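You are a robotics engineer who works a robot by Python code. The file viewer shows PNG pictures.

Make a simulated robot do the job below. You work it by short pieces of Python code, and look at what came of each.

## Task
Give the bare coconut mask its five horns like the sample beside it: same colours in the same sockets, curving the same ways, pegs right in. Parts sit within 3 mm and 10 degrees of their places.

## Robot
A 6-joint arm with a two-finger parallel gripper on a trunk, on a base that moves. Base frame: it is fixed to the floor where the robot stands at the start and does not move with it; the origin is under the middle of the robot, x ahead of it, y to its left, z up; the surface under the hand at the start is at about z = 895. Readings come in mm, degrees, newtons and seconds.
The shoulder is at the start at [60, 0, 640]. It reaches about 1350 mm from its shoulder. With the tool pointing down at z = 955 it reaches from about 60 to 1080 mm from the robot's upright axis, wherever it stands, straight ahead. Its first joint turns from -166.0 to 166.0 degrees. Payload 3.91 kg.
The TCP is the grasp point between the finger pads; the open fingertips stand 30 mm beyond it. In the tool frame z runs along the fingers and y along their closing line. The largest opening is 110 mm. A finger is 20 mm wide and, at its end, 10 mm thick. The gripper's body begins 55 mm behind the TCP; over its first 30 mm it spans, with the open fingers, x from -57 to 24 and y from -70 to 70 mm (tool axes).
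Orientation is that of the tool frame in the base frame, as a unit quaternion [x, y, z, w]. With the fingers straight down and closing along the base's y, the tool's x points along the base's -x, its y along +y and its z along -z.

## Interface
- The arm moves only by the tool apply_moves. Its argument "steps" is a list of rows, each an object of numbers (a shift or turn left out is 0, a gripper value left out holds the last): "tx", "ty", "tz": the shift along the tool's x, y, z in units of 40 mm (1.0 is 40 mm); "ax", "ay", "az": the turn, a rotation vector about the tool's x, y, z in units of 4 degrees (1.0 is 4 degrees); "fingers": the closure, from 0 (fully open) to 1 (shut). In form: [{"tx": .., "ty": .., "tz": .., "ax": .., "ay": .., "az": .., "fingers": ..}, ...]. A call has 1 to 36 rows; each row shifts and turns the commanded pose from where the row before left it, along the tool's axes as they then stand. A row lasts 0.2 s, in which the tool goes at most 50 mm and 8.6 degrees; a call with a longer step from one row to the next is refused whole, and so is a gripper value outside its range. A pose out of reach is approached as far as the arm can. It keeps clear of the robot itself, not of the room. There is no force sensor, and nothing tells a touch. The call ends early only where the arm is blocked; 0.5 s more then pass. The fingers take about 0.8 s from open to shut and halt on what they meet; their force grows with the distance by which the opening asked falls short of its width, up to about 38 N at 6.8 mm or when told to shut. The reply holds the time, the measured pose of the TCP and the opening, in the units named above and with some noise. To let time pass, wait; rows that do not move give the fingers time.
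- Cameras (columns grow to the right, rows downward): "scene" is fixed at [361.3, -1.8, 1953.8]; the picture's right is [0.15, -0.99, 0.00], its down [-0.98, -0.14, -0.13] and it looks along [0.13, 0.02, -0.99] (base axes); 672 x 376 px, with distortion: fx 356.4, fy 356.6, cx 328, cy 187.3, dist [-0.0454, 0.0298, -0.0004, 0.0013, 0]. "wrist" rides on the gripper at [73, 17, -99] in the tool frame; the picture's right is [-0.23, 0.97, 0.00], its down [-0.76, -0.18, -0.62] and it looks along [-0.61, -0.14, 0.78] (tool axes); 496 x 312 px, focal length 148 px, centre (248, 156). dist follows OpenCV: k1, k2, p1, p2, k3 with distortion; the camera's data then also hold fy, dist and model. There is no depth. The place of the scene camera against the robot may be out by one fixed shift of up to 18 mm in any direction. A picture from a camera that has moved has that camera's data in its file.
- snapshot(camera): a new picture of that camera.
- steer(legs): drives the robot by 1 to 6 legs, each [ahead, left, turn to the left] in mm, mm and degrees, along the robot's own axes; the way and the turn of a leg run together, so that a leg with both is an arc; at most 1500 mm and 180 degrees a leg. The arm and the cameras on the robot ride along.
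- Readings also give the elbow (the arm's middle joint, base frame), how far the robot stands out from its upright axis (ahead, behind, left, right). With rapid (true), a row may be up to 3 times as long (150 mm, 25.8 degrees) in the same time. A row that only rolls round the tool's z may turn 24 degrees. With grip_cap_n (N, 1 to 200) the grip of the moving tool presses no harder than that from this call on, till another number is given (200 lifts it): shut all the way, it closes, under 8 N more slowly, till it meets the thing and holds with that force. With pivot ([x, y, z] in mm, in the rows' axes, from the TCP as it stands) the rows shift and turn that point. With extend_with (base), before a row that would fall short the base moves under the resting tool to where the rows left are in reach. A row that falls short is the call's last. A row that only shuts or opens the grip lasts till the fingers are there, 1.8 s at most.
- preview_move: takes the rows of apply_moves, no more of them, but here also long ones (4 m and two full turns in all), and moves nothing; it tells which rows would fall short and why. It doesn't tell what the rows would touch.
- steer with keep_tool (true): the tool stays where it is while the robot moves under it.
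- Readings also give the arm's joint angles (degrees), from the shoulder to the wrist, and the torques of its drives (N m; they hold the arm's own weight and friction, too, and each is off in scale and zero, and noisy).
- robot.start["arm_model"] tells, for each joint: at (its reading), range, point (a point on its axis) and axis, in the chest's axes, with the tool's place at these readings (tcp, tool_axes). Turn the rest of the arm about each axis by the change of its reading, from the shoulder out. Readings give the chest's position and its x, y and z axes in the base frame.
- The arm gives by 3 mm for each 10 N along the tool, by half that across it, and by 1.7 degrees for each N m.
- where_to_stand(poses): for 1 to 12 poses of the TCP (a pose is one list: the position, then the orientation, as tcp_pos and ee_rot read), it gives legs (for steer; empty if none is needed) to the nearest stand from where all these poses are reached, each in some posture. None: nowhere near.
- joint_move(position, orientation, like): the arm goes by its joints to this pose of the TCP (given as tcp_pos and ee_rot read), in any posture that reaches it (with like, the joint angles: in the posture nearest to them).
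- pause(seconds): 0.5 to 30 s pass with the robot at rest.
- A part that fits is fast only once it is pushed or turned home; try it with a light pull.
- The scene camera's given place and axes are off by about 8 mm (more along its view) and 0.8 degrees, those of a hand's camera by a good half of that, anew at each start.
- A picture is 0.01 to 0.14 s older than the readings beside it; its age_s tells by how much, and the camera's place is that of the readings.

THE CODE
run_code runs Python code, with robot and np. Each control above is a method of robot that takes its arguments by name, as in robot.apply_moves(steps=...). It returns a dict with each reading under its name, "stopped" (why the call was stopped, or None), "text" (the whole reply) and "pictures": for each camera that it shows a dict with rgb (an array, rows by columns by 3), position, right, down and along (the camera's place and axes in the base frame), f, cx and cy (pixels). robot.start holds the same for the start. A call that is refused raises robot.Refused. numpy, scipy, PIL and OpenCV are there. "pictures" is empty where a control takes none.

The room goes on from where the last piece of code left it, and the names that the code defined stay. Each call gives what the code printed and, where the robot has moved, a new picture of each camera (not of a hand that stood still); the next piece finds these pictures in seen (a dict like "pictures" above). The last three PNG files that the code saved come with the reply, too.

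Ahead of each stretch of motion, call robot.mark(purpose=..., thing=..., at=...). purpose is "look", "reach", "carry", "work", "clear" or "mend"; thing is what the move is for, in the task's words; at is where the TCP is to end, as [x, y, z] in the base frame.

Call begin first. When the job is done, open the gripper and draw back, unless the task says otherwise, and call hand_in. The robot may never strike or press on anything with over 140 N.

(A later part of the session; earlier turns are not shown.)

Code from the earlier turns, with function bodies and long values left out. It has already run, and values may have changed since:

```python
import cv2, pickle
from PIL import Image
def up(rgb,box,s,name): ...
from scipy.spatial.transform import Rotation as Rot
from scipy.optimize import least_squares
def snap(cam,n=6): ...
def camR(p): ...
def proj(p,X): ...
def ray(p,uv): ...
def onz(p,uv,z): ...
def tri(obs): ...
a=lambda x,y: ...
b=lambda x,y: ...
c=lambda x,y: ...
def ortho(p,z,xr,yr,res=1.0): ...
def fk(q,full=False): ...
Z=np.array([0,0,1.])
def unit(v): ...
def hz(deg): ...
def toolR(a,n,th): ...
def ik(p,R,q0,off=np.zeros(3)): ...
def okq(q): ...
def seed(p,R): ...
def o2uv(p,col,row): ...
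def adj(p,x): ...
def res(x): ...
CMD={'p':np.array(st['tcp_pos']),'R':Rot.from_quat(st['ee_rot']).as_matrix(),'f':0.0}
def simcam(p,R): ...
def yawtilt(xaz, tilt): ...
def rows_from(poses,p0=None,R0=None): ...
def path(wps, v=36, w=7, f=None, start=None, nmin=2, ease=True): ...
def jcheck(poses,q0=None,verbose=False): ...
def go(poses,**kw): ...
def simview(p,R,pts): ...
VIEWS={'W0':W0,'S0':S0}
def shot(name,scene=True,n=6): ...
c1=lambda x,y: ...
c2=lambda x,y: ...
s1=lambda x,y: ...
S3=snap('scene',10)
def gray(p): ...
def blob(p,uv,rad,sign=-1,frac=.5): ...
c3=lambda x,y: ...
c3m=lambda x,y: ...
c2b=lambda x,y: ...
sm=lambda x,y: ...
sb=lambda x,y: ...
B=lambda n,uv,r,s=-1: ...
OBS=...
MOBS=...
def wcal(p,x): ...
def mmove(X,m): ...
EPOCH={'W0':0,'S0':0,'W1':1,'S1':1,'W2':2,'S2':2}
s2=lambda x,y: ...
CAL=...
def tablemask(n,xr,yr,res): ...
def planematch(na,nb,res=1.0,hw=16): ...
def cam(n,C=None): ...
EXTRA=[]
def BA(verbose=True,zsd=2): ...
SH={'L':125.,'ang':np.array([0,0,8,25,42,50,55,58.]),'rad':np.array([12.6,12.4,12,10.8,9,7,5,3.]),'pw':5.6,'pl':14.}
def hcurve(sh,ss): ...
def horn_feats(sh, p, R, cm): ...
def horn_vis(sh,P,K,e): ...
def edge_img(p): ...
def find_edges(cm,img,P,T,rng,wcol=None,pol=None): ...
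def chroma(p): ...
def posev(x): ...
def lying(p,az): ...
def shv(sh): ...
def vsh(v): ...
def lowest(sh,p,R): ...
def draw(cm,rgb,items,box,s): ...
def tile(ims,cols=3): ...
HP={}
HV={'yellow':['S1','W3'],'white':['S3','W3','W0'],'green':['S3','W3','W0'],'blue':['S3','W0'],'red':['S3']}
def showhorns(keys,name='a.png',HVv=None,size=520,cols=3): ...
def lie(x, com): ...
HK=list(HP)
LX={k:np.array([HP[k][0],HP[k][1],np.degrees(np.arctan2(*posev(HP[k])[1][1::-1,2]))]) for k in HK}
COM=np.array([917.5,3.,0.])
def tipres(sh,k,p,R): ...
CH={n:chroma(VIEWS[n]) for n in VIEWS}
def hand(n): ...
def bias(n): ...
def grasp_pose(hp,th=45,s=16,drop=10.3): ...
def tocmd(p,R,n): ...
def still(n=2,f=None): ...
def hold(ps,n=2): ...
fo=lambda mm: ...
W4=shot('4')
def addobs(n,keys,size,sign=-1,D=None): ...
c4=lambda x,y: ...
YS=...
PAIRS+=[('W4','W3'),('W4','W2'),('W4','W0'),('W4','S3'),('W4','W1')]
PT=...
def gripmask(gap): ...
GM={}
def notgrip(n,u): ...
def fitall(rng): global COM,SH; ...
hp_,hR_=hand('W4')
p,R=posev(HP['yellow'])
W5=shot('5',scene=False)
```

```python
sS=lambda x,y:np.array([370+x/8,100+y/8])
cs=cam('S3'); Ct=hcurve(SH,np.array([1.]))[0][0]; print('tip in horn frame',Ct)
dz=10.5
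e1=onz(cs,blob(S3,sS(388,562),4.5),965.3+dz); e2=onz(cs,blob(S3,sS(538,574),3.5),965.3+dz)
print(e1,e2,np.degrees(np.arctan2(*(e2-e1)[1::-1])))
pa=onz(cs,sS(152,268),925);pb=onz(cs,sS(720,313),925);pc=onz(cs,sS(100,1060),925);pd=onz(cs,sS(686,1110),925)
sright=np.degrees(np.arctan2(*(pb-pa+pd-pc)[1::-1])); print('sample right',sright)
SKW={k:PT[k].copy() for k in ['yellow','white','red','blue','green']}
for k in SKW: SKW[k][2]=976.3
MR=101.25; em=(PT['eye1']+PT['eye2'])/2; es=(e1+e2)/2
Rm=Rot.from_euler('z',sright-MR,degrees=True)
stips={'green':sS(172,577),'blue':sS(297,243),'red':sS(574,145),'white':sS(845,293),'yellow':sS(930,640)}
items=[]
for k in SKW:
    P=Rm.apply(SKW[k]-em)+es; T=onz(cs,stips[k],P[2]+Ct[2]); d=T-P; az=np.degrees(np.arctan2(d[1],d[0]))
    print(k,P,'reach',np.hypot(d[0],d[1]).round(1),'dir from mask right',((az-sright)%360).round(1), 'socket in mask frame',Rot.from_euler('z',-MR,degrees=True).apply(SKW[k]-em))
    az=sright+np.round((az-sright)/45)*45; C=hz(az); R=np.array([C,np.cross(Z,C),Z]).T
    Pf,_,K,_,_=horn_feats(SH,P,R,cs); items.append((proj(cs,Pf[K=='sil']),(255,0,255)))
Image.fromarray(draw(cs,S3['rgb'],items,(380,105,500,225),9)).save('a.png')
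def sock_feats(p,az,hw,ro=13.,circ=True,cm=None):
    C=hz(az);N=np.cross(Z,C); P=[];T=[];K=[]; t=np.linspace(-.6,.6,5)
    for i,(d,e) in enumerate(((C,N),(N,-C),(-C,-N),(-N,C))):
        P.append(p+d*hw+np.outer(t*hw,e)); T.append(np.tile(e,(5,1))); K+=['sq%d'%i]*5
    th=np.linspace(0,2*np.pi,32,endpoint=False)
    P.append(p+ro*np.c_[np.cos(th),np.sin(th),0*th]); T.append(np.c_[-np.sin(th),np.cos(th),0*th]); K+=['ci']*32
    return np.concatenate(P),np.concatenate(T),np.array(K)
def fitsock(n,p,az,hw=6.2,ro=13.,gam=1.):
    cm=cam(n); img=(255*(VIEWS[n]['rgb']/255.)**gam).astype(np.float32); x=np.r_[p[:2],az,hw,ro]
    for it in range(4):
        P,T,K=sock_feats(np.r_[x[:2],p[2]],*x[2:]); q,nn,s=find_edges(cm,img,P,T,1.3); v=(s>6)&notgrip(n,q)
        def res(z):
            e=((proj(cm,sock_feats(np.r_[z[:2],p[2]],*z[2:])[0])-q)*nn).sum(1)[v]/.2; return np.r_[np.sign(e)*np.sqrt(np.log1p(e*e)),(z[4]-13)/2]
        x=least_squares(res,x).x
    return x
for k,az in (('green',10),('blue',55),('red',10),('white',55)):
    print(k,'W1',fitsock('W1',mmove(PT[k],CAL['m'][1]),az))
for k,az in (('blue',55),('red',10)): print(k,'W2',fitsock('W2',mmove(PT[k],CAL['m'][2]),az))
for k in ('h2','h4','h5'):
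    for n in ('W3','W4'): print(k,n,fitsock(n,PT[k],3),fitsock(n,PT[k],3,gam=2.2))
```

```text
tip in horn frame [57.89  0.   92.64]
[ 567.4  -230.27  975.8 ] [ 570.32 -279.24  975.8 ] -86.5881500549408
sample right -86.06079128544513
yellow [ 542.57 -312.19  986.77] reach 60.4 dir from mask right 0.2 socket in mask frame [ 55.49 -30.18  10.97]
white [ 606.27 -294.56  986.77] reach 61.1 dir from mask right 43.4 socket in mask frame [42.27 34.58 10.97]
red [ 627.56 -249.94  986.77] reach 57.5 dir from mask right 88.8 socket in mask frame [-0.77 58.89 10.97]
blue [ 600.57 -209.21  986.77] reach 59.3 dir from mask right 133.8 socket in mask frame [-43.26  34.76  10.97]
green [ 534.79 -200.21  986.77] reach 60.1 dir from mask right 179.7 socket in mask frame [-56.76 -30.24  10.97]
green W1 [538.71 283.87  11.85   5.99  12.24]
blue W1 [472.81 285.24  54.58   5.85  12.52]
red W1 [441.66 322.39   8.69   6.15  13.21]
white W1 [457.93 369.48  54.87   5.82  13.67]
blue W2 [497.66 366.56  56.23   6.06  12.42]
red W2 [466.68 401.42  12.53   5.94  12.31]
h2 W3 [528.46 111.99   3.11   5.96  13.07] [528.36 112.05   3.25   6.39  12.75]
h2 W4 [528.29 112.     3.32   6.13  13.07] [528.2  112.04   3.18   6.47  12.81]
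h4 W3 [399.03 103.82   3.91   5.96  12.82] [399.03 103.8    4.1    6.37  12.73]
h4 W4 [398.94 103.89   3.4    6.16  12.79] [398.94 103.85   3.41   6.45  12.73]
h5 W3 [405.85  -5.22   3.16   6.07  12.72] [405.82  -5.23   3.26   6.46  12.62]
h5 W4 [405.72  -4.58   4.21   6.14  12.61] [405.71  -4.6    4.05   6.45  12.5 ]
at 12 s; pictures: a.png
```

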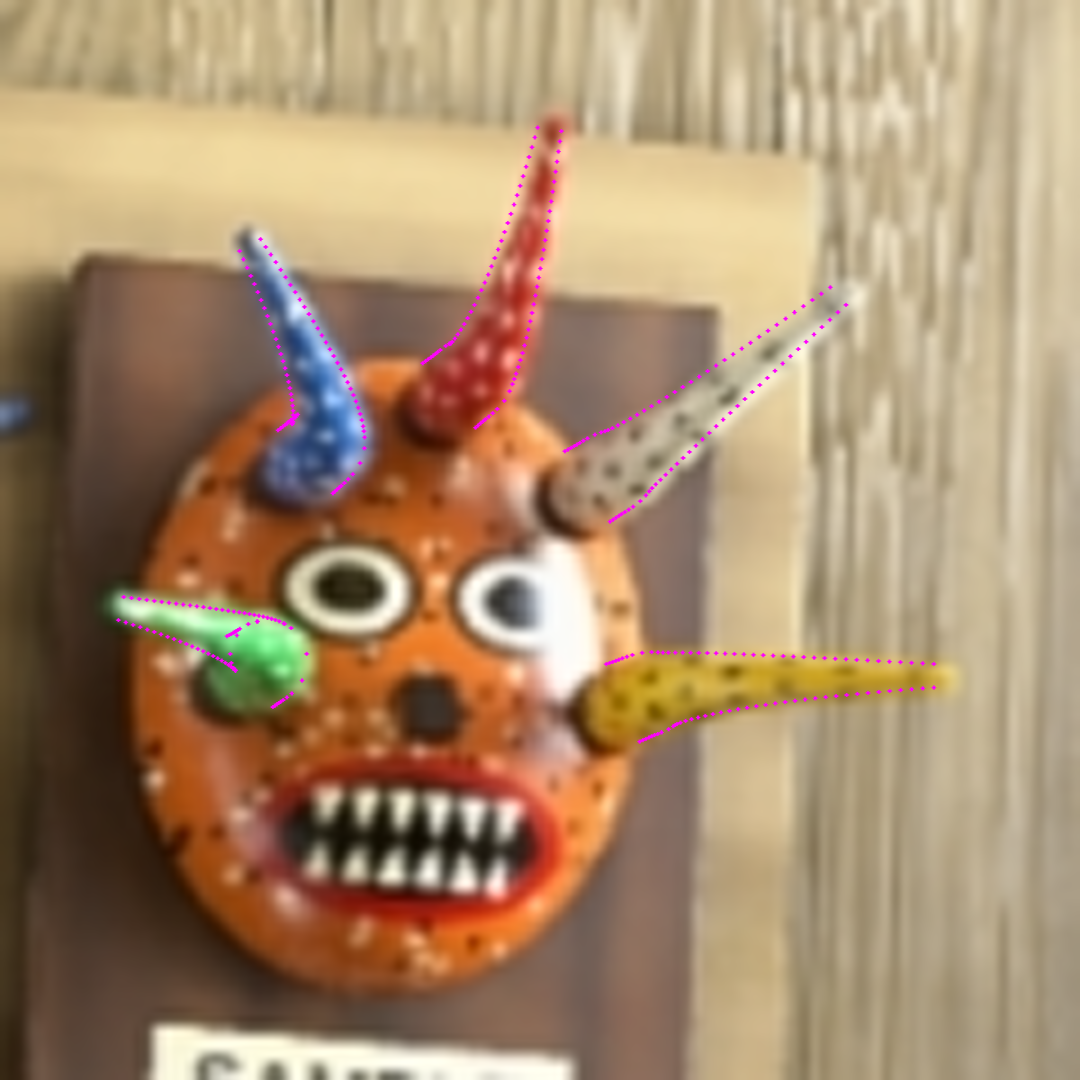

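```python
SH['pl']=14.; SH['pw']=6.0
def toolcam(): return wcal(simcam(np.zeros(3),np.eye(3)),CAL['w'])
def surf_hit(cm,uv,p,R):
    d=R.T@ray(cm,uv); e=R.T@(cm['position']-p); C,T,r,_=hcurve(SH,np.linspace(0,1,300))
    ts=np.arange(40,500,.5); t0=ts[np.argmax([(np.linalg.norm(e+d*t-C,axis=1)-r).min()<0 for t in ts])]
    ts=np.arange(t0-.6,t0+.05,.02); t=ts[np.argmax([(np.linalg.norm(e+d*t-C,axis=1)-r).min()<0 for t in ts])]
    return e+d*t
def spotblob(view,u,rad,sign):
    return blob(view,u,rad,sign)
def make_spots(n,k,uvs,sign):
    cm=cam(n); p,R=posev(HP[k]); U=[spotblob(VIEWS[n],u,3.4,sign) for u in uvs]
    return np.array([surf_hit(cm,u,p,R) for u in U]),sign
def dpose(p,R,x): return p+R@x[:3],R@Rot.from_rotvec(np.radians(x[3:6])).as_matrix()
def track(n,prior,spots,sd=(1,.4,1,1.5,2,1.5),edges=0.,start=None,show=None):
    # horn pose in the tool frame; x = change in horn axes (c,n,a shifts; turns about c,n,a)
    tc=toolcam(); x=np.zeros(6) if start is None else np.array(start,float); SP,sign=spots; V=VIEWS[n]
    if n not in CH: CH[n]=chroma(V)
    for it in range(3):
        p,R=dpose(*prior,x); u=proj(tc,SP@R.T+p); U=np.array([spotblob(V,q,3.4,sign) for q in u])
        P,T,K,Pl,e=horn_feats(SH,p,R,tc); v=horn_vis(SH,Pl,K,e)&notgrip(n,proj(tc,P)); q,nn,s=find_edges(tc,CH[n],P,T,1.3); v&=s>5
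        def res(z):
            p,R=dpose(*prior,z); e=(proj(tc,SP@R.T+p)-U).ravel()/.12
            e2=((proj(tc,horn_feats(SH,p,R,tc)[0])-q)*nn).sum(1)[v]/.3*edges
            e=np.r_[e,e2]; return np.r_[np.sign(e)*np.sqrt(np.log1p(e*e)),z/np.array(sd)]
        r=least_squares(res,x); x=r.x
    p,R=dpose(*prior,x); print(n,'change',x,'sd',np.sqrt(np.diag(np.linalg.inv(r.jac.T@r.jac))),'spot res',(proj(tc,SP@R.T+p)-U).ravel())
    return p,R,x
def inhand(n,k):
    hp_,hR_=hand(n); p,R=posev(HP[k]); return hR_.T@(p-hp_),hR_.T@R
SPOT={'yellow':make_spots('W4','yellow',[c4(*v) for _,v in YS[:4]]+[c4(583,714),c4(545,533)],-1)}
print(SPOT['yellow'][0])
IH0=inhand('W4','yellow')
p,R,x=track('W5',IH0,SPOT['yellow'],start=[-.7,0,0,0,0,0]); IH=(p,R); print(p,R.T)
def target(k,dz=0,IHp=None):
    IHp=IHp or IH; C=hz(MR+45*['yellow','white','red','blue','green'].index(k)); Rh=np.array([C,np.cross(Z,C),Z]).T
    Rt=Rh@IHp[1].T; return SKW[k]+Z*dz-Rt@IHp[0],Rt
# collision model
def boxpts(x,y,z,st=8):
    g=np.stack(np.meshgrid(*[np.linspace(a_,b_,max(2,int(abs(b_-a_)/st)+1)) for a_,b_ in (x,y,z)],indexing='ij'),-1)
    m=np.ones(g.shape[:3],bool); m[1:-1,1:-1,1:-1]=False; return g[m]
def handpts(gap):
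    h=gap/2; D={'body':np.r_[boxpts((-57,24),(-70,70),(-55,-85)),boxpts((-57,40),(-72,72),(-85,-140),12),boxpts((-45,45),(-45,45),(-140,-260),15)],'cam':boxpts((55,95),(-3,37),(-125,-85))}
    D['fing']=np.concatenate([np.r_[boxpts((-10,10),(s*h,s*(h+10)),(30,13),3),boxpts((-10,10),(s*h,s*(h+17)),(13,-55),4)] for s in(1,-1)]); return D
def hornballs(p,R):
    C,T,r,_=hcurve(SH,np.linspace(.06,1,28)); return np.r_[C,[[0,0,-7]]]@R.T+p,np.r_[r,8.5]
def upright(P,az): C=hz(az); return P,np.array([C,np.cross(Z,C),Z]).T
PLACED={}
SAMPLE=[upright(Rm.apply(SKW[k]-em)+es,sright+45*i) for i,k in enumerate(['yellow','white','red','blue','green'])]
def obstacles(P,skip=()):
    d={}
    onb=(P[:,1]<195+(P[:,0]-711)*.065)&(P[:,0]<750)&(P[:,0]>320)
    d['floor']=np.where(P[:,0]>285,P[:,2]-np.where(onb,905.5,895),99)
    def cyl(c,r,zt): 
        a_=np.hypot(P[:,0]-c[0],P[:,1]-c[1])-r; b_=P[:,2]-zt; return np.where((a_>0)&(b_>0),np.hypot(a_,b_),np.maximum(a_,b_))
    for k in ('h1','h2','h3','h4','h5'): d[k]=cyl(PT[k],13,927.5)
    for k in SKW: d['s_'+k]=cyl(SKW[k],13,SKW[k][2])
    mc=(SKW['green']+SKW['yellow'])/2; up_=hz(MR+90)
    d['mask']=np.minimum(cyl(mc+up_*15,55,968),np.minimum(cyl(mc+up_*15,100,945),cyl(mc+up_*15,175,917))); d['nose']=cyl(mc-up_*2,14,992)
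    d['sample']=np.minimum(cyl(es+[-15,0,0],75,990),cyl(es+[-15,0,0],100,955))
    hs={'l_'+k:posev(HP[k]) for k in HP if k not in PLACED}; hs.update({'p_'+k:v for k,v in PLACED.items()}); hs.update({'smp%d'%i:v for i,v in enumerate(SAMPLE)})
    for k,(p,R) in hs.items():
        if k in skip: continue
        C,r=hornballs(p,R); d[k]=(np.linalg.norm(P[:,None]-C[None],axis=2)-r).min(1)
    return {k:v for k,v in d.items() if k not in skip}
def ccheck(poses,gap,held=None,skip=(),lim=15):
    D=handpts(gap); best={}
    for i,(p,R,*_) in enumerate(poses):
        parts={k:(v@R.T+p,0) for k,v in D.items()}
        if held is not None: parts['horn']=hornballs(p+R@held[0],R@held[1])
        for pk,(P,r) in parts.items():
            for ok,d in obstacles(P,skip).items():
                m=(d-r).min()
                if m<best.get((pk,ok),(lim,))[0]: best[(pk,ok)]=(round(float(m),1),i)
    print('close:',best)
def mix(Ra,Rb,t): return Ra@Rot.from_rotvec(Rot.from_matrix(Ra.T@Rb).as_rotvec()*t).as_matrix()
tp,tR=target('yellow',14+40); print(tp, np.degrees(Rot.from_matrix(CMD['R'].T@tR).as_rotvec()))
tp,tR=tocmd(tp,tR,'W4')
p0,R0=CMD['p'],CMD['R']
wps=[(p0+Z*35+[-3,3,0],R0),(np.array([425,215,1045.]),mix(R0,tR,.2)),(np.array([480,380,1095.]),mix(R0,tR,.72)),(tp,tR)]
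ps=path(wps); jcheck(ps); ccheck(ps,23,IH,skip=('l_yellow',)); print(len(ps))
```

```text
[[ 3.63 11.89  4.89]
 [-2.87 11.85 15.08]
 [ 3.49 11.45 25.24]
 [ 0.03 10.16 36.45]
 [-7.47  9.03 26.01]
 [-8.    9.53  4.92]]
W5 change [-0.75  0.27 -0.2   0.05 -0.3  -0.72] sd [0.28 0.32 0.28 1.14 0.26 1.23] spot res [-0.06  0.02  0.04 -0.06 -0.07  0.01 -0.03 -0.03  0.09 -0.02  0.16  0.11]
[ 8.45  0.09 34.52] [[-0.08  0.99  0.09]
 [ 0.69  0.12 -0.72]
 [-0.72  0.01 -0.69]]
[ 528.13  481.16 1060.23] [  1.25 -54.23 127.4 ]
jmin [-53. -23.   0. 102. -46.  47. -80.] jmax [-46.  -5.   0. 129. -21.  84.  51.] maxstep [ 1.  1.  0.  4.  4.  3. 10.] ok True
close: {('fing', 'h4'): (14.2, 0)}
23
at 12 s; pictures: none, as the robot has not moved
```

```python
robot.mark(purpose='carry',thing='yellow horn',at=tp.tolist())
r=go(hold(ps,3)); W6=shot('6')
up(W6['rgb'],(130,0,390,200),6,'a.png'); up(VIEWS['S6']['rgb'],(120,85,240,215),8,'b.png')
```

```text
t 18.6 stopped None tcp [527.3, 480.1, 1059.4] err [-0.77 -2.29 -0.09] rot err [-0.17 -0.15  0.01] gap 23.1 q [-53.0, -5.2, 0.0, 103.3, -34.4, 46.5, 51.1]
cam in tool(read) [ 73.09  15.66 -98.59] cam in tool(cmd) [ 74.34  13.74 -99.43] rot vs read [-0.07  0.11 -0.06] vs cmd [ 0.06  0.02 -0.21]
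at 19 s; pictures: scene, wrist, a.png, b.png
```

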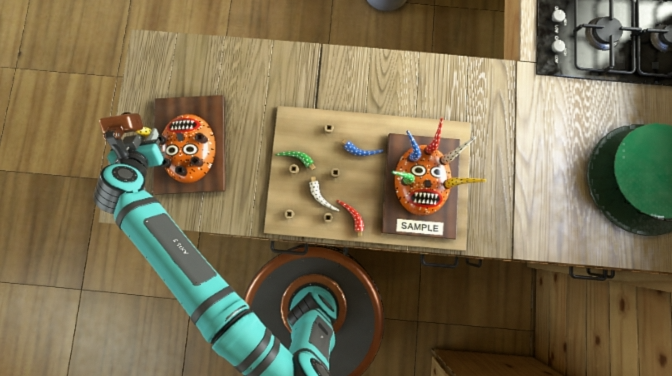

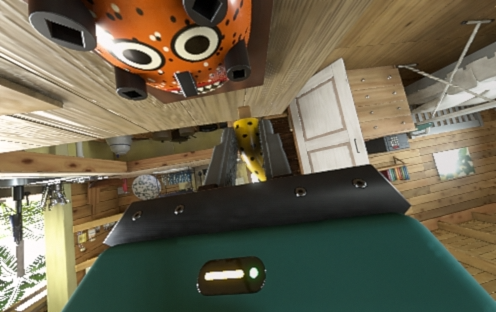

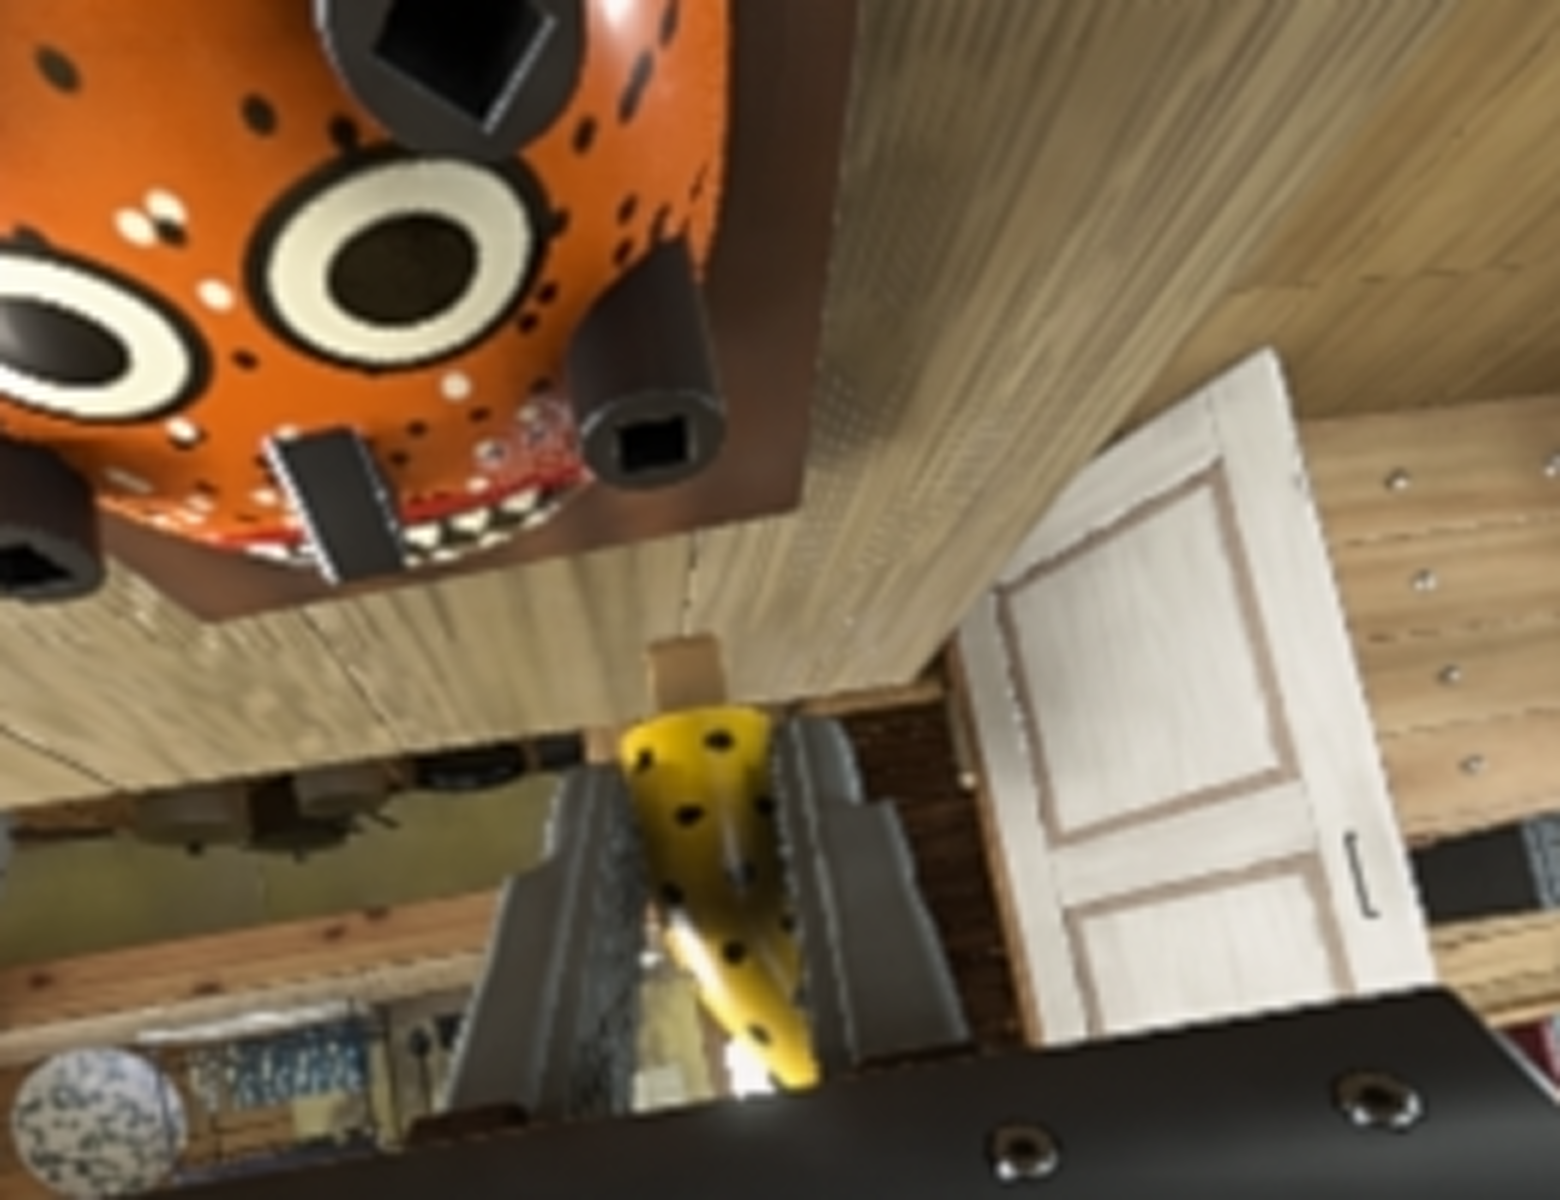

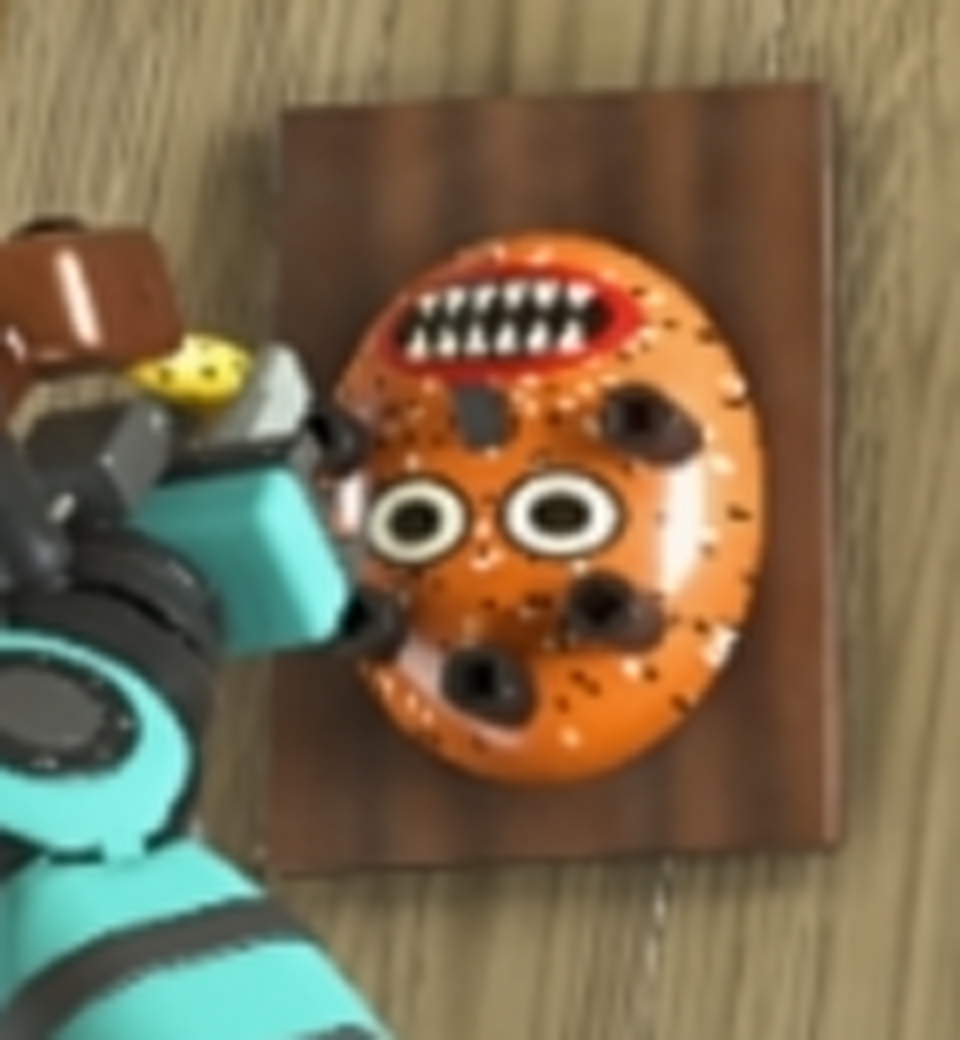

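```python
def bright(rgb,g=.55): return np.clip(255*(rgb/255.)**g*1.1,0,255).astype(np.uint8)
ORDER=['yellow','white','red','blue','green']
def sockobs(n,k,P,az,rng=1.5,gam=1.,show=None,occl=None,cm=None,hw0=6.15,ro0=12.8):
    cm=cm or cam(n); img=(255*(VIEWS[n]['rgb']/255.)**gam).astype(np.float32); x=np.r_[P[:2],hw0,ro0]
    for it in range(4):
        Pp,T,K=sock_feats(np.r_[x[:2],P[2]],az,*x[2:]); q,nn,s=find_edges(cm,img,Pp,T,rng if it<2 else 1.2); v=(s>4)&notgrip(n,q)
        if occl is not None: v&=occl(q)
        def res(z):
            e=((proj(cm,sock_feats(np.r_[z[:2],P[2]],az,*z[2:])[0])-q)*nn).sum(1)[v]/.25; return np.r_[np.sign(e)*np.sqrt(np.log1p(e*e)),(z[2]-hw0)/.2,(z[3]-ro0)/.2]
        x=least_squares(res,x).x
    u=proj(cm,np.r_[x[:2],P[2]])[0]
    if show is not None:
        Pp=sock_feats(np.r_[x[:2],P[2]],az,*x[2:])[0]; uu=proj(cm,Pp); sz=np.ptp(uu,axis=0).max()+10
        show.append(draw(cm,bright(VIEWS[n]['rgb']),[(uu,(255,0,255)),(q[v],(0,255,0))],(u[0]-sz/2,u[1]-sz/2,u[0]+sz/2,u[1]+sz/2),500/sz))
    print(n,k,'shift',x[:2]-P[:2],'size',x[2:],v.sum()); return u
sh=[]
for i,k in enumerate(ORDER):
    if k=='red': continue
    u=sockobs('W6',k,SKW[k],MR+45*i,rng=3,show=sh); MOBS[k]=[o for o in MOBS[k] if o[0]!='W6']+[('W6',u)]
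for i,k in enumerate(ORDER):
    if k=='yellow': continue
    u=sockobs('W3',k,SKW[k],MR+45*i,rng=1.5,show=sh if k in('red','white') else None)
Image.fromarray(tile(sh)).save('a.png')
p,R,x=track('W6',IH,(SPOT['yellow'][0][[0,1,3,5]],-1))
```

```text
W6 yellow shift [0.95 0.47] size [ 5.86 12.34] 52
W6 white shift [-0.38  0.52] size [ 6.09 12.66] 26
W6 blue shift [0.03 0.68] size [ 6.38 12.56] 50
W6 green shift [0.9 0.4] size [ 6.05 12.76] 50
W3 white shift [-0.35 -0.36] size [ 6.11 12.39] 49
W3 red shift [-0.74 -0.5 ] size [ 6.15 12.7 ] 45
W3 blue shift [-0.67 -0.59] size [ 5.79 12.62] 51
W3 green shift [0.91 2.01] size [ 5.95 12.74] 51
W6 change [-0.21  0.02  0.05 -0.01  1.18 -0.3 ] sd [0.28 0.39 0.36 1.33 0.3  1.3 ] spot res [-0.12  0.01  0.01 -0.01 -0.01  0.74  0.12 -0.91]
at 19 s; pictures: a.png
```

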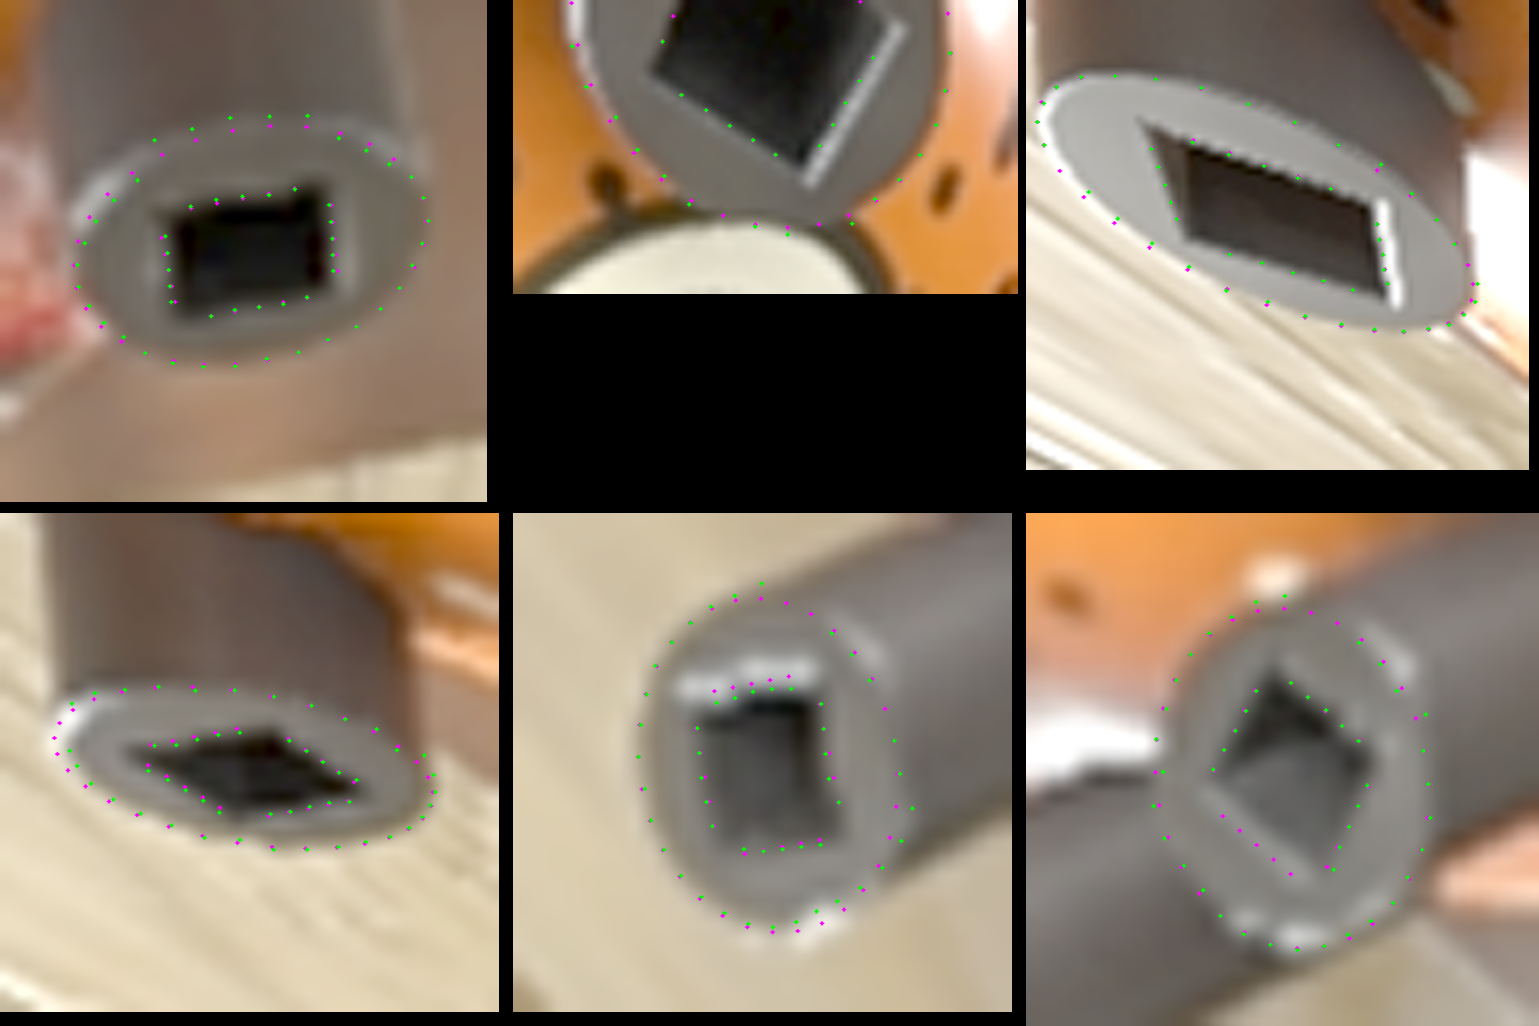

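```python
def showheld(ns,IHp,spots=None,name='a.png',box=(222,92,282,172),s=12):
    tc=toolcam(); P,T,K,Pl,e=horn_feats(SH,*IHp,tc); v=horn_vis(SH,Pl,K,e); it=[(proj(tc,P[v]),(255,0,255))]
    if spots is not None: it.append((proj(tc,spots@IHp[1].T+IHp[0]),(0,255,255)))
    Image.fromarray(np.hstack([draw(tc,bright(VIEWS[n]['rgb'],.8),it,box,s) for n in ns])).save(name)
W6['rgb']=snap('wrist',16)['rgb']; W6['_']=0
showheld(['W5','W6'],IH,SPOT['yellow'][0])
```

```text
at 19 s; pictures: a.png
```

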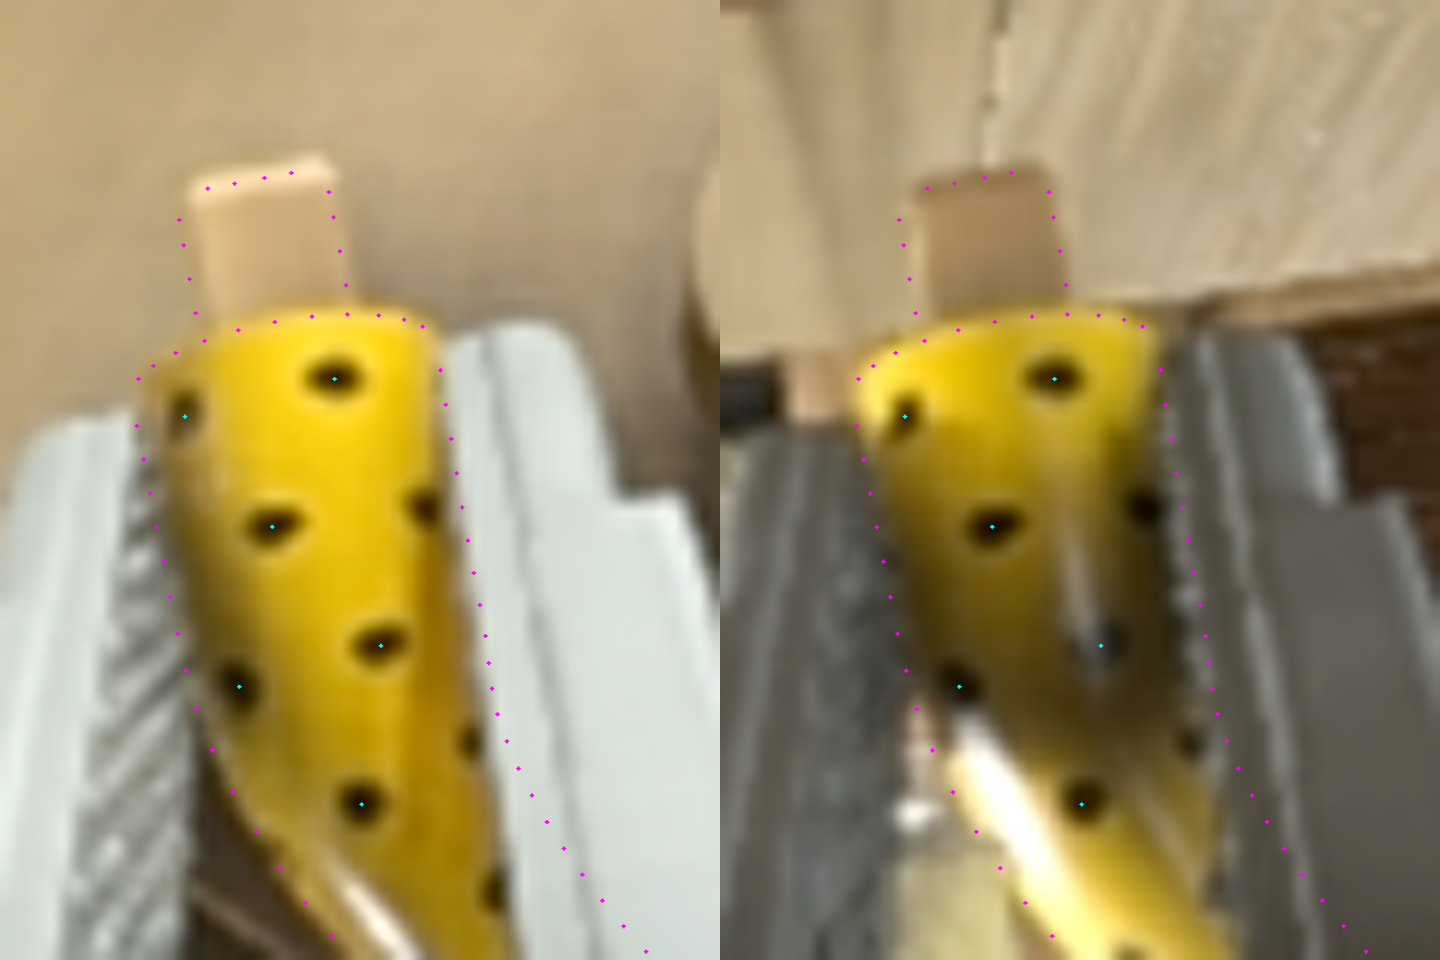

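```python
SH['pl']=15.
MOBS['sp5'].append(B('W6',c3(57,69),8))
MOBS['sp7']=[B('W1',c1(1018,431),2.5),B('W6',c3(259,115),6)]
MOBS['sp8']=[B('W1',c1(936,462),2.8,1),B('W6',c3(215,294),4.5,1),B('W2',c2b(752,709),2.6,1),B('W3',c3m(245,825),2.5,1)]
MOBS['sp9']=[B('W1',c1(908,492),2.2),B('W6',c3(244,359),3.5),B('W2',c2b(707,713),2.2),B('W3',c3m(213,790),2.)]
MOBS['sp10']=[B('W1',c1(948,577),2.8,1),B('W6',c3(455,386),4,1)]
MOBS['sp11']=[B('W1',c1(841,499),2.5,1),B('W6',c3(183,432),3.5,1),B('W2',c2b(641,664),2.6,1)]
MOBS['pl1'].append(('W6',c3(800,511))); MOBS['pl2'].append(('W6',c3(213,620)))
for i,k in enumerate(ORDER):
    for n in ('W1','W2','W3'):
        if any(o[0]==n for o in MOBS[k]):
            P=mmove(SKW[k],CAL['m'][EPOCH[n]]) if n in EPOCH else SKW[k]
            u=sockobs(n,k,P,MR+45*i+(CAL['m'][EPOCH[n]][2] if n in EPOCH else 0),hw0=6.05,ro0=12.55); MOBS[k]=[o for o in MOBS[k] if o[0]!=n]+[(n,u)]
for k in ('eye1','eye2'): MOBS[k]=[o for o in MOBS[k] if o[0]!='W3']
def symm(C,P):
    y,w,r_,b_,g=[P[k] for k in ORDER]; rt=unit((y-g)[:2]+(w-b_)[:2]); upv=np.array([-rt[1],rt[0]]); m=(y+g)[:2]/2
    return np.array([y[2]-g[2],w[2]-b_[2],(y[2]-w[2])/4,(r_[2]-w[2])/4,(y-g)[:2]@upv,(w-b_)[:2]@upv,((w+b_)[:2]/2-m)@rt,(r_[:2]-m)@rt])/.08
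EXTRA[:]=[symm]
PT=BA()
```

```text
W1 white shift [-0.1   0.23] size [ 5.85 12.72] 44
W3 white shift [-0.31 -0.34] size [ 6.08 12.31] 49
W1 red shift [0.79 0.21] size [ 5.69 12.52] 49
W2 red shift [-0.15  0.66] size [ 5.98 12.38] 31
W3 red shift [-0.75 -0.49] size [ 6.13 12.65] 45
W1 blue shift [0.2  0.21] size [ 5.9  12.53] 52
W2 blue shift [-0.61  0.41] size [ 6.05 12.46] 48
W3 blue shift [-0.34 -0.32] size [ 5.72 12.22] 50
W1 green shift [-0.04  0.88] size [ 6.   12.34] 46
W3 green shift [1.01 2.05] size [ 5.95 12.58] 51
{'w': array([-0.08,  0.51,  0.29, -0.35,  0.18,  0.13]), 's': array([  3.33,   0.17, -22.43,  -0.57,   0.2 ,   0.15]), 'm': array([[-28.42, -93.33,  -1.16],
       [-28.42, -93.36,  -1.29],
       [ -3.65, -11.48,  -0.34]]), 'zt': np.float64(894.9139381105236), 'v': {'W0': array([ 0.09, -0.58, -0.09, -0.01, -0.03, -0.08]), 'W1': array([-0.44, -0.09, -0.89,  0.04, -0.09,  0.07]), 'W2': array([-0.55,  1.34,  0.21,  0.07, -0.  , -0.05]), 'W3': array([ 0.64, -0.7 ,  0.91, -0.04,  0.07,  0.05]), 'W4': array([ 0.06, -0.07, -0.3 , -0.05,  0.02,  0.05]), 'W6': array([-0.02,  0.08, -0.06, -0.  , -0.01,  0.  ])}} 179.17769654361996 
sd [0.52 0.54 0.88 0.07 0.07 0.11 2.48 2.03 2.62 0.12 0.14 0.11 0.87]
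h1 [663.32  30.31 927.65] S3[0. 0.] W0[ 0.  -0.1] W1[-0.  0.]
h2 [528.02 112.15 926.67] S3[0.1 0.1] W0[ 0.2 -0. ] W3[ 0.1 -0. ] W4[-0. -0.]
h3 [535.27  -7.46 928.52] S3[-0.  0.] W0[-0.  0.]
h4 [398.68 104.04 926.3 ] S3[0. 0.] W3[0.  0.1] W4[-0. -0.]
h5 [405.77  -5.42 927.04] S3[-0.  -0.2] W3[-0.1 -0.3] W4[0.2 0.2]
matc [711.58 192.28 904.02] S3[-0.2  0.2] W0[ 0.3 -0.1] W1[-0.3  0.3] W3[-0.2  0.7] W4[ 0.3 -0.8]
gtip [563.86 174.42 908.31] S3[-0.1  0.2] W0[-0.1  0.4] W1[-0.1 -0.2] W3[-0.2  0.5] W4[ 0.  -0.1]
rtip [458.28 -23.03 909.3 ] S3[ 0.4 -0. ] W0[-0.  -0.2] W3[-0.2 -0. ]
wtip [429.2  -35.35 910.37] S3[0.  0.3] W3[-0.1 -0.1]
ys0 [424.03 135.22 930.23] W3[0. 0.] W4[-0. -0.]
ys1 [421.38 146.72 929.02] W3[-0.   0.1] W4[ 0.  -0.1]
ys2 [408.02 149.56 935.47] W3[ 0. -0.] W4[-0.  0.]
ys3 [403.21 159.33 929.68] W3[ 0. -0.] W4[-0.  0.]
ys4 [391.23 158.42 926.3 ] W3[ 0.1 -0.1] W4[-0.1  0. ]
ys5 [412.23 139.43 931.02] W3[-0.   0.2] W4[-0.  -0.1]
ys6 [415.6  157.81 930.53] W3[ 0. -0.] W4[-0.  0.]
ys7 [399.39 150.86 927.36] W3[-0.1  0.1] W4[ 0. -0.]
green [568.35 378.07 976.89] W0[ 0.1 -0.1] S1[-0.2  0. ] S3[-0.2  0.2] W6[ 0.2 -0. ] W1[-0.2  0. ] W3[ 0.4 -0.3]
blue [501.92 378.17 976.19] S0[ 0.1 -0. ] S3[-0.  -0.2] S1[-0.2  0.2] W6[-0.  -0.1] W1[ 0.1 -0.1] W2[-0.2 -0.1] W3[-0.2 -0. ]
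red [470.1  415.49 975.88] S0[-0.1  0. ] S3[-0.6  0.1] W1[ 0.4 -0.2] W2[-0.1 -0.2] W3[-0.3 -0.3]
white [485.16 462.21 976.19] S0[0.1 0. ] S3[0.1 0.1] W6[-0.   0.2] W1[-0.  0.] W3[0.1 0.1]
yellow [546.52 487.71 976.86] S0[ 0.  -0.2] S3[-0.2  0. ] W6[ 0.1 -0.1]
eye1 [532.47 401.88 966.51] S0[ 0.1 -0.1] W1[0. 0.] W2[0.1 0.1] S3[0.1 0.1] S1[ 0.2 -0.1]
eye2 [522.38 451.56 967.44] S0[0.1 0. ] W1[0.1 0.1] S3[0. 0.]
sp1 [459.24 394.25 938.52] W1[-0.1  0. ] W2[0.1 0. ] S3[-0. -0.]
sp2 [516.29 392.66 963.7 ] W1[-0.  0.] W2[0. 0.]
sp3 [485.71 374.28 945.37] W1[-0.1  0.1] W2[ 0.2 -0. ] W3[-0.   0.1] S3[0.2 0.1]
sp4 [536.28 358.57 957.09] W1[ 0.3 -0. ] W3[-0.  -0.3]
sp5 [498.17 421.06 964.77] W1[-0.1  0.2] W2[-0.1  0.1] W3[-0.   0.1] W6[-0.1 -0.1]
sp6 [469.04 395.47 948.26] W1[-0.1  0. ] W2[0.1 0. ] W3[-0.  0.]
pl1 [678.09 561.6  910.92] W0[-0.3 -0.2] W1[0.1 0.5] S0[-0.2  0. ] S3[-0.3 -0.1] S2[ 0.1 -0. ] W6[-0.2 -0.1]
pl2 [718.96 361.2  911.09] W0[0.1 0.2] W1[0.1 0.3] W2[0.1 0.4] S3[ 0.  -0.1] W3[0.2 0.4] S2[ 0.4 -0.1] S1[0.3 0.1] W6[-0.6  0.7]
pl3 [438.27 303.42 916.49] W2[0.1 0.1] S3[-0.5 -0.5] S2[0.4 0.2] S1[0.3 0.1]
pl4 [396.97 505.01 910.48] W1[0.  0.1] S3[-0.2 -0.2] S0[0.3 0.4]
sp7 [502.24 439.78 965.28] W1[-0. -0.] W6[0. 0.]
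sp8 [523.31 427.21 968.14] W1[-0.  -0.1] W6[-0.  0.] W2[-0.   0.2] W3[ 0.1 -0. ]
sp9 [534.25 427.25 968.62] W1[0. 0.] W6[0.  0.1] W2[-0.  -0.1] W3[0.1 0.1]
sp10 [543.23 456.4  967.03] W1[-0. -0.] W6[0. 0.]
sp11 [548.41 413.11 968.02] W1[ 0.  -0.1] W6[0. 0.] W2[-0. -0.]
W0 W1 44 0.26
W0 W2 32 0.66
W1 W2 5 0.25
W0 W3 13 0.85
W2 W3 57 0.4
W0 S3 115 0.59
W1 S3 68 0.54
W2 S3 95 0.41
W3 S3 64 0.46
W4 W3 55 0.44
W4 W2 42 0.39
W4 W0 18 0.92
W4 S3 50 0.86
W4 W1 6 0.25
at 19 s; pictures: none, as the robot has not moved
```

```python
for k in ORDER: SKW[k]=PT[k].copy()
d=(SKW['yellow']-SKW['green']+SKW['white']-SKW['blue']); MR=np.degrees(np.arctan2(d[1],d[0])); print(MR)
SH['pl']=15.2
for rng in (1.2,1.2,1.2): r=fitall(rng); print(r.cost,len(r.fun),COM,SH['pl'],SH['pw'])
def fitone(k,ns,sd=(3,.4,3,.7,3,1.0),pegw=1.5,rng=1.2,iters=4):
    pr=posev(HP[k]); x=np.zeros(6)
    for it in range(iters):
        E=[]
        for n in ns:
            if n not in CH: CH[n]=chroma(VIEWS[n])
            cm=cam(n); P,T,K,Pl,e=horn_feats(SH,*dpose(*pr,x),cm); v=horn_vis(SH,Pl,K,e)&notgrip(n,proj(cm,P))
            q,nn,s=find_edges(cm,CH[n],P,T,rng if it>=iters-2 else 2*rng); v&=s>4; E.append((cm,v,q,nn,np.minimum(s/15,1)/.3*np.where(np.char.startswith(K,'p'),pegw,1)))
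        def res(z):
            e=np.concatenate([(((proj(cm,horn_feats(SH,*dpose(*pr,z),cm)[0])-q)*nn).sum(1)*w)[v] for cm,v,q,nn,w in E])
            return np.r_[np.sign(e)*np.sqrt(np.log1p(e*e)),z/np.array(sd)]
        r=least_squares(res,x); x=r.x
    print(k,'change',x,'sd',np.sqrt(np.diag(np.linalg.inv(r.jac.T@r.jac))),r.cost,len(r.fun)); p,R=dpose(*pr,x); return np.r_[p,Rot.from_matrix(R).as_rotvec()]
HP['yellow']=fitone('yellow',['W3','W4','S1'])
SPOT['yellow']=make_spots('W4','yellow',[c4(*v) for _,v in YS[:4]]+[c4(583,714),c4(545,533)],-1)
IH0=inhand('W4','yellow'); p,R,x=track('W5',IH0,SPOT['yellow'],start=[-.7,0,0,0,0,0],sd=(1,.25,1,1,2,1.)); IH=(p,R); print(p,R.T)
showheld(['W5','W6'],IH,SPOT['yellow'][0])
def pegerr(n,k,IHp=None,P=None,az=None):
    IHp=IHp or IH; hp_,hR_=hand(n); p=hp_+hR_@IHp[0]; R=hR_@IHp[1]
    P0,Rs=upright(SKW[k] if P is None else P,MR+45*ORDER.index(k) if az is None else az)
    print('peg tip vs hole (c,n,up)',Rs.T@(p-R[:,2]*SH['pl']-P0),'shoulder',Rs.T@(p-P0),'tilt about c,n,a',np.degrees(Rot.from_matrix(Rs.T@R).as_rotvec()))
pegerr('W6','yellow')
```

```text
101.26850906030887
447.8629230052356 1330 [918.76   1.79  -5.99] 14.548737126581344 6.01315322838649
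452.5208760489625 1338 [918.85   1.84  -6.11] 13.940793021440875 6.016199384654475
455.28721358981176 1342 [918.8    1.83  -6.1 ] 13.582802589311385 6.056575892505832
yellow change [ 0.06 -0.13  0.16 -0.78  0.02 -1.16] sd [0.07 0.33 0.13 0.5  0.11 0.78] 82.70383048024723 264
W5 change [-0.67  0.12 -0.21  0.02 -0.32 -0.35] sd [0.22 0.23 0.22 0.87 0.26 0.92] spot res [-0.06  0.04  0.04 -0.05 -0.08  0.01 -0.04 -0.04  0.12 -0.02  0.2   0.14]
[ 8.31  0.26 34.38] [[-0.09  0.99  0.1 ]
 [ 0.69  0.13 -0.71]
 [-0.72  0.   -0.7 ]]
peg tip vs hole (c,n,up) [-2.03  1.04 38.66] shoulder [-2.11  1.14 52.24] tilt about c,n,a [-0.42 -0.32 -0.69]
at 19 s; pictures: a.png
```

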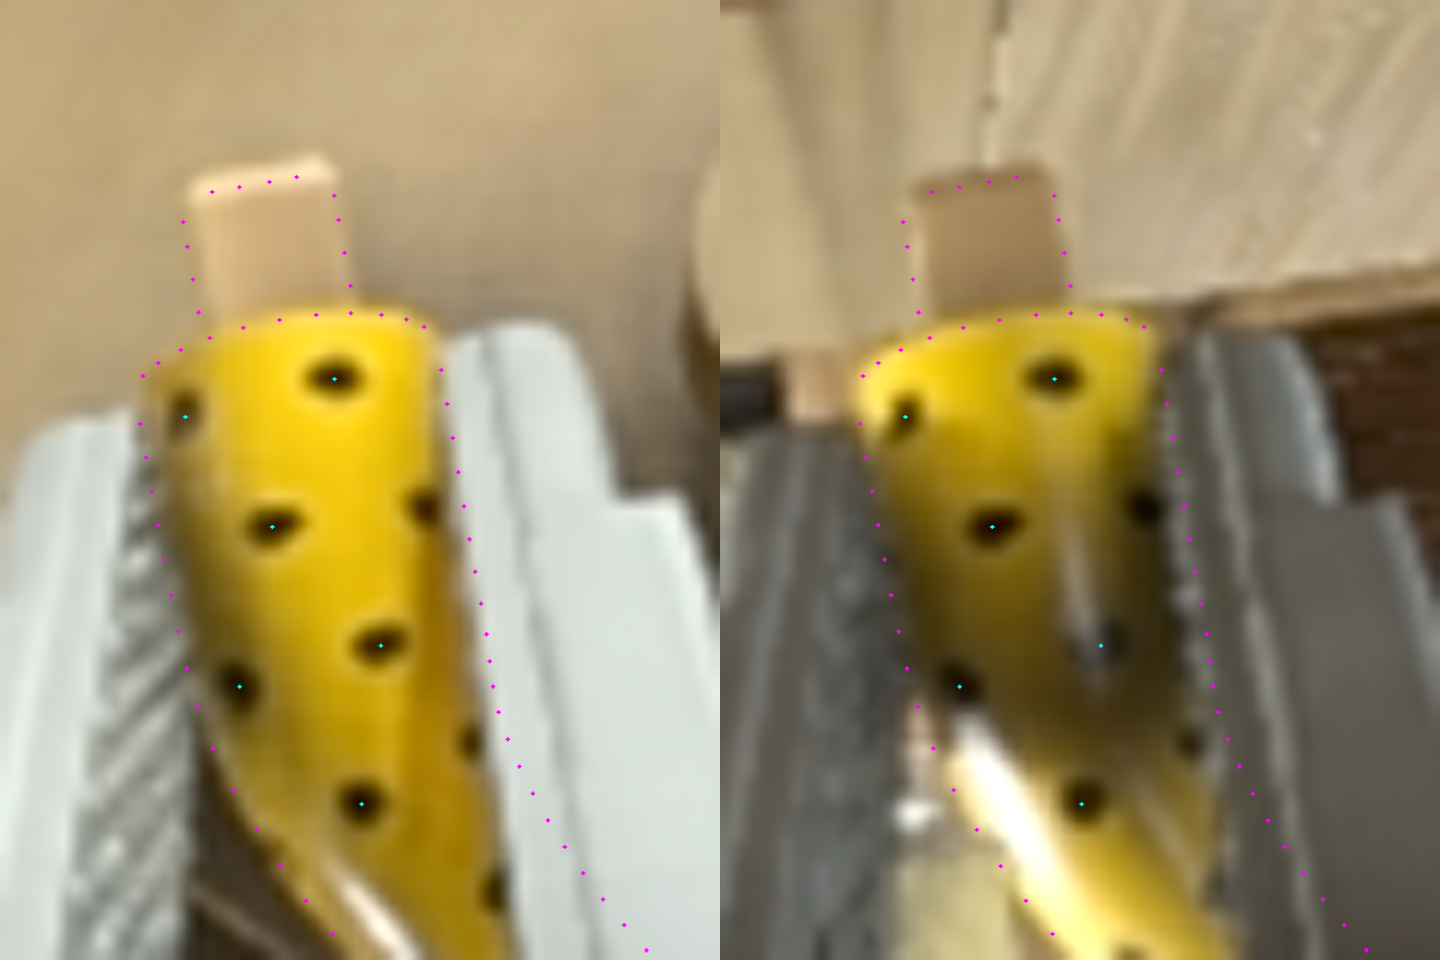

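```python
SH['pl']=14.5
tp,tR=tocmd(*target('yellow',18),'W6')
robot.mark(purpose='carry',thing='yellow horn',at=tp.tolist())
r=go(hold(path([(tp,tR)],v=14),3)); W7=shot('7',n=12)
up(bright(W7['rgb'],.7),(130,20,330,170),8,'a.png')
pegerr('W7','yellow')
```

```text
t 20.0 stopped None tcp [529.2, 481.1, 1027.0] err [ 0.16 -3.57  1.6 ] rot err [ 0.14 -0.3   0.05] gap 23.1 q [-53.0, -4.8, 0.0, 106.4, -36.0, 43.4, 53.4]
cam in tool(read) [ 73.88  18.88 -98.88] cam in tool(cmd) [  73.98   15.32 -100.32] rot vs read [ 0.15 -0.09  0.04] vs cmd [ 0.08 -0.41  0.03]
peg tip vs hole (c,n,up) [1.31 0.06 5.35] shoulder [ 1.26  0.16 19.85] tilt about c,n,a [-0.41 -0.21 -0.18]
at 20 s; pictures: scene, wrist, a.png
```

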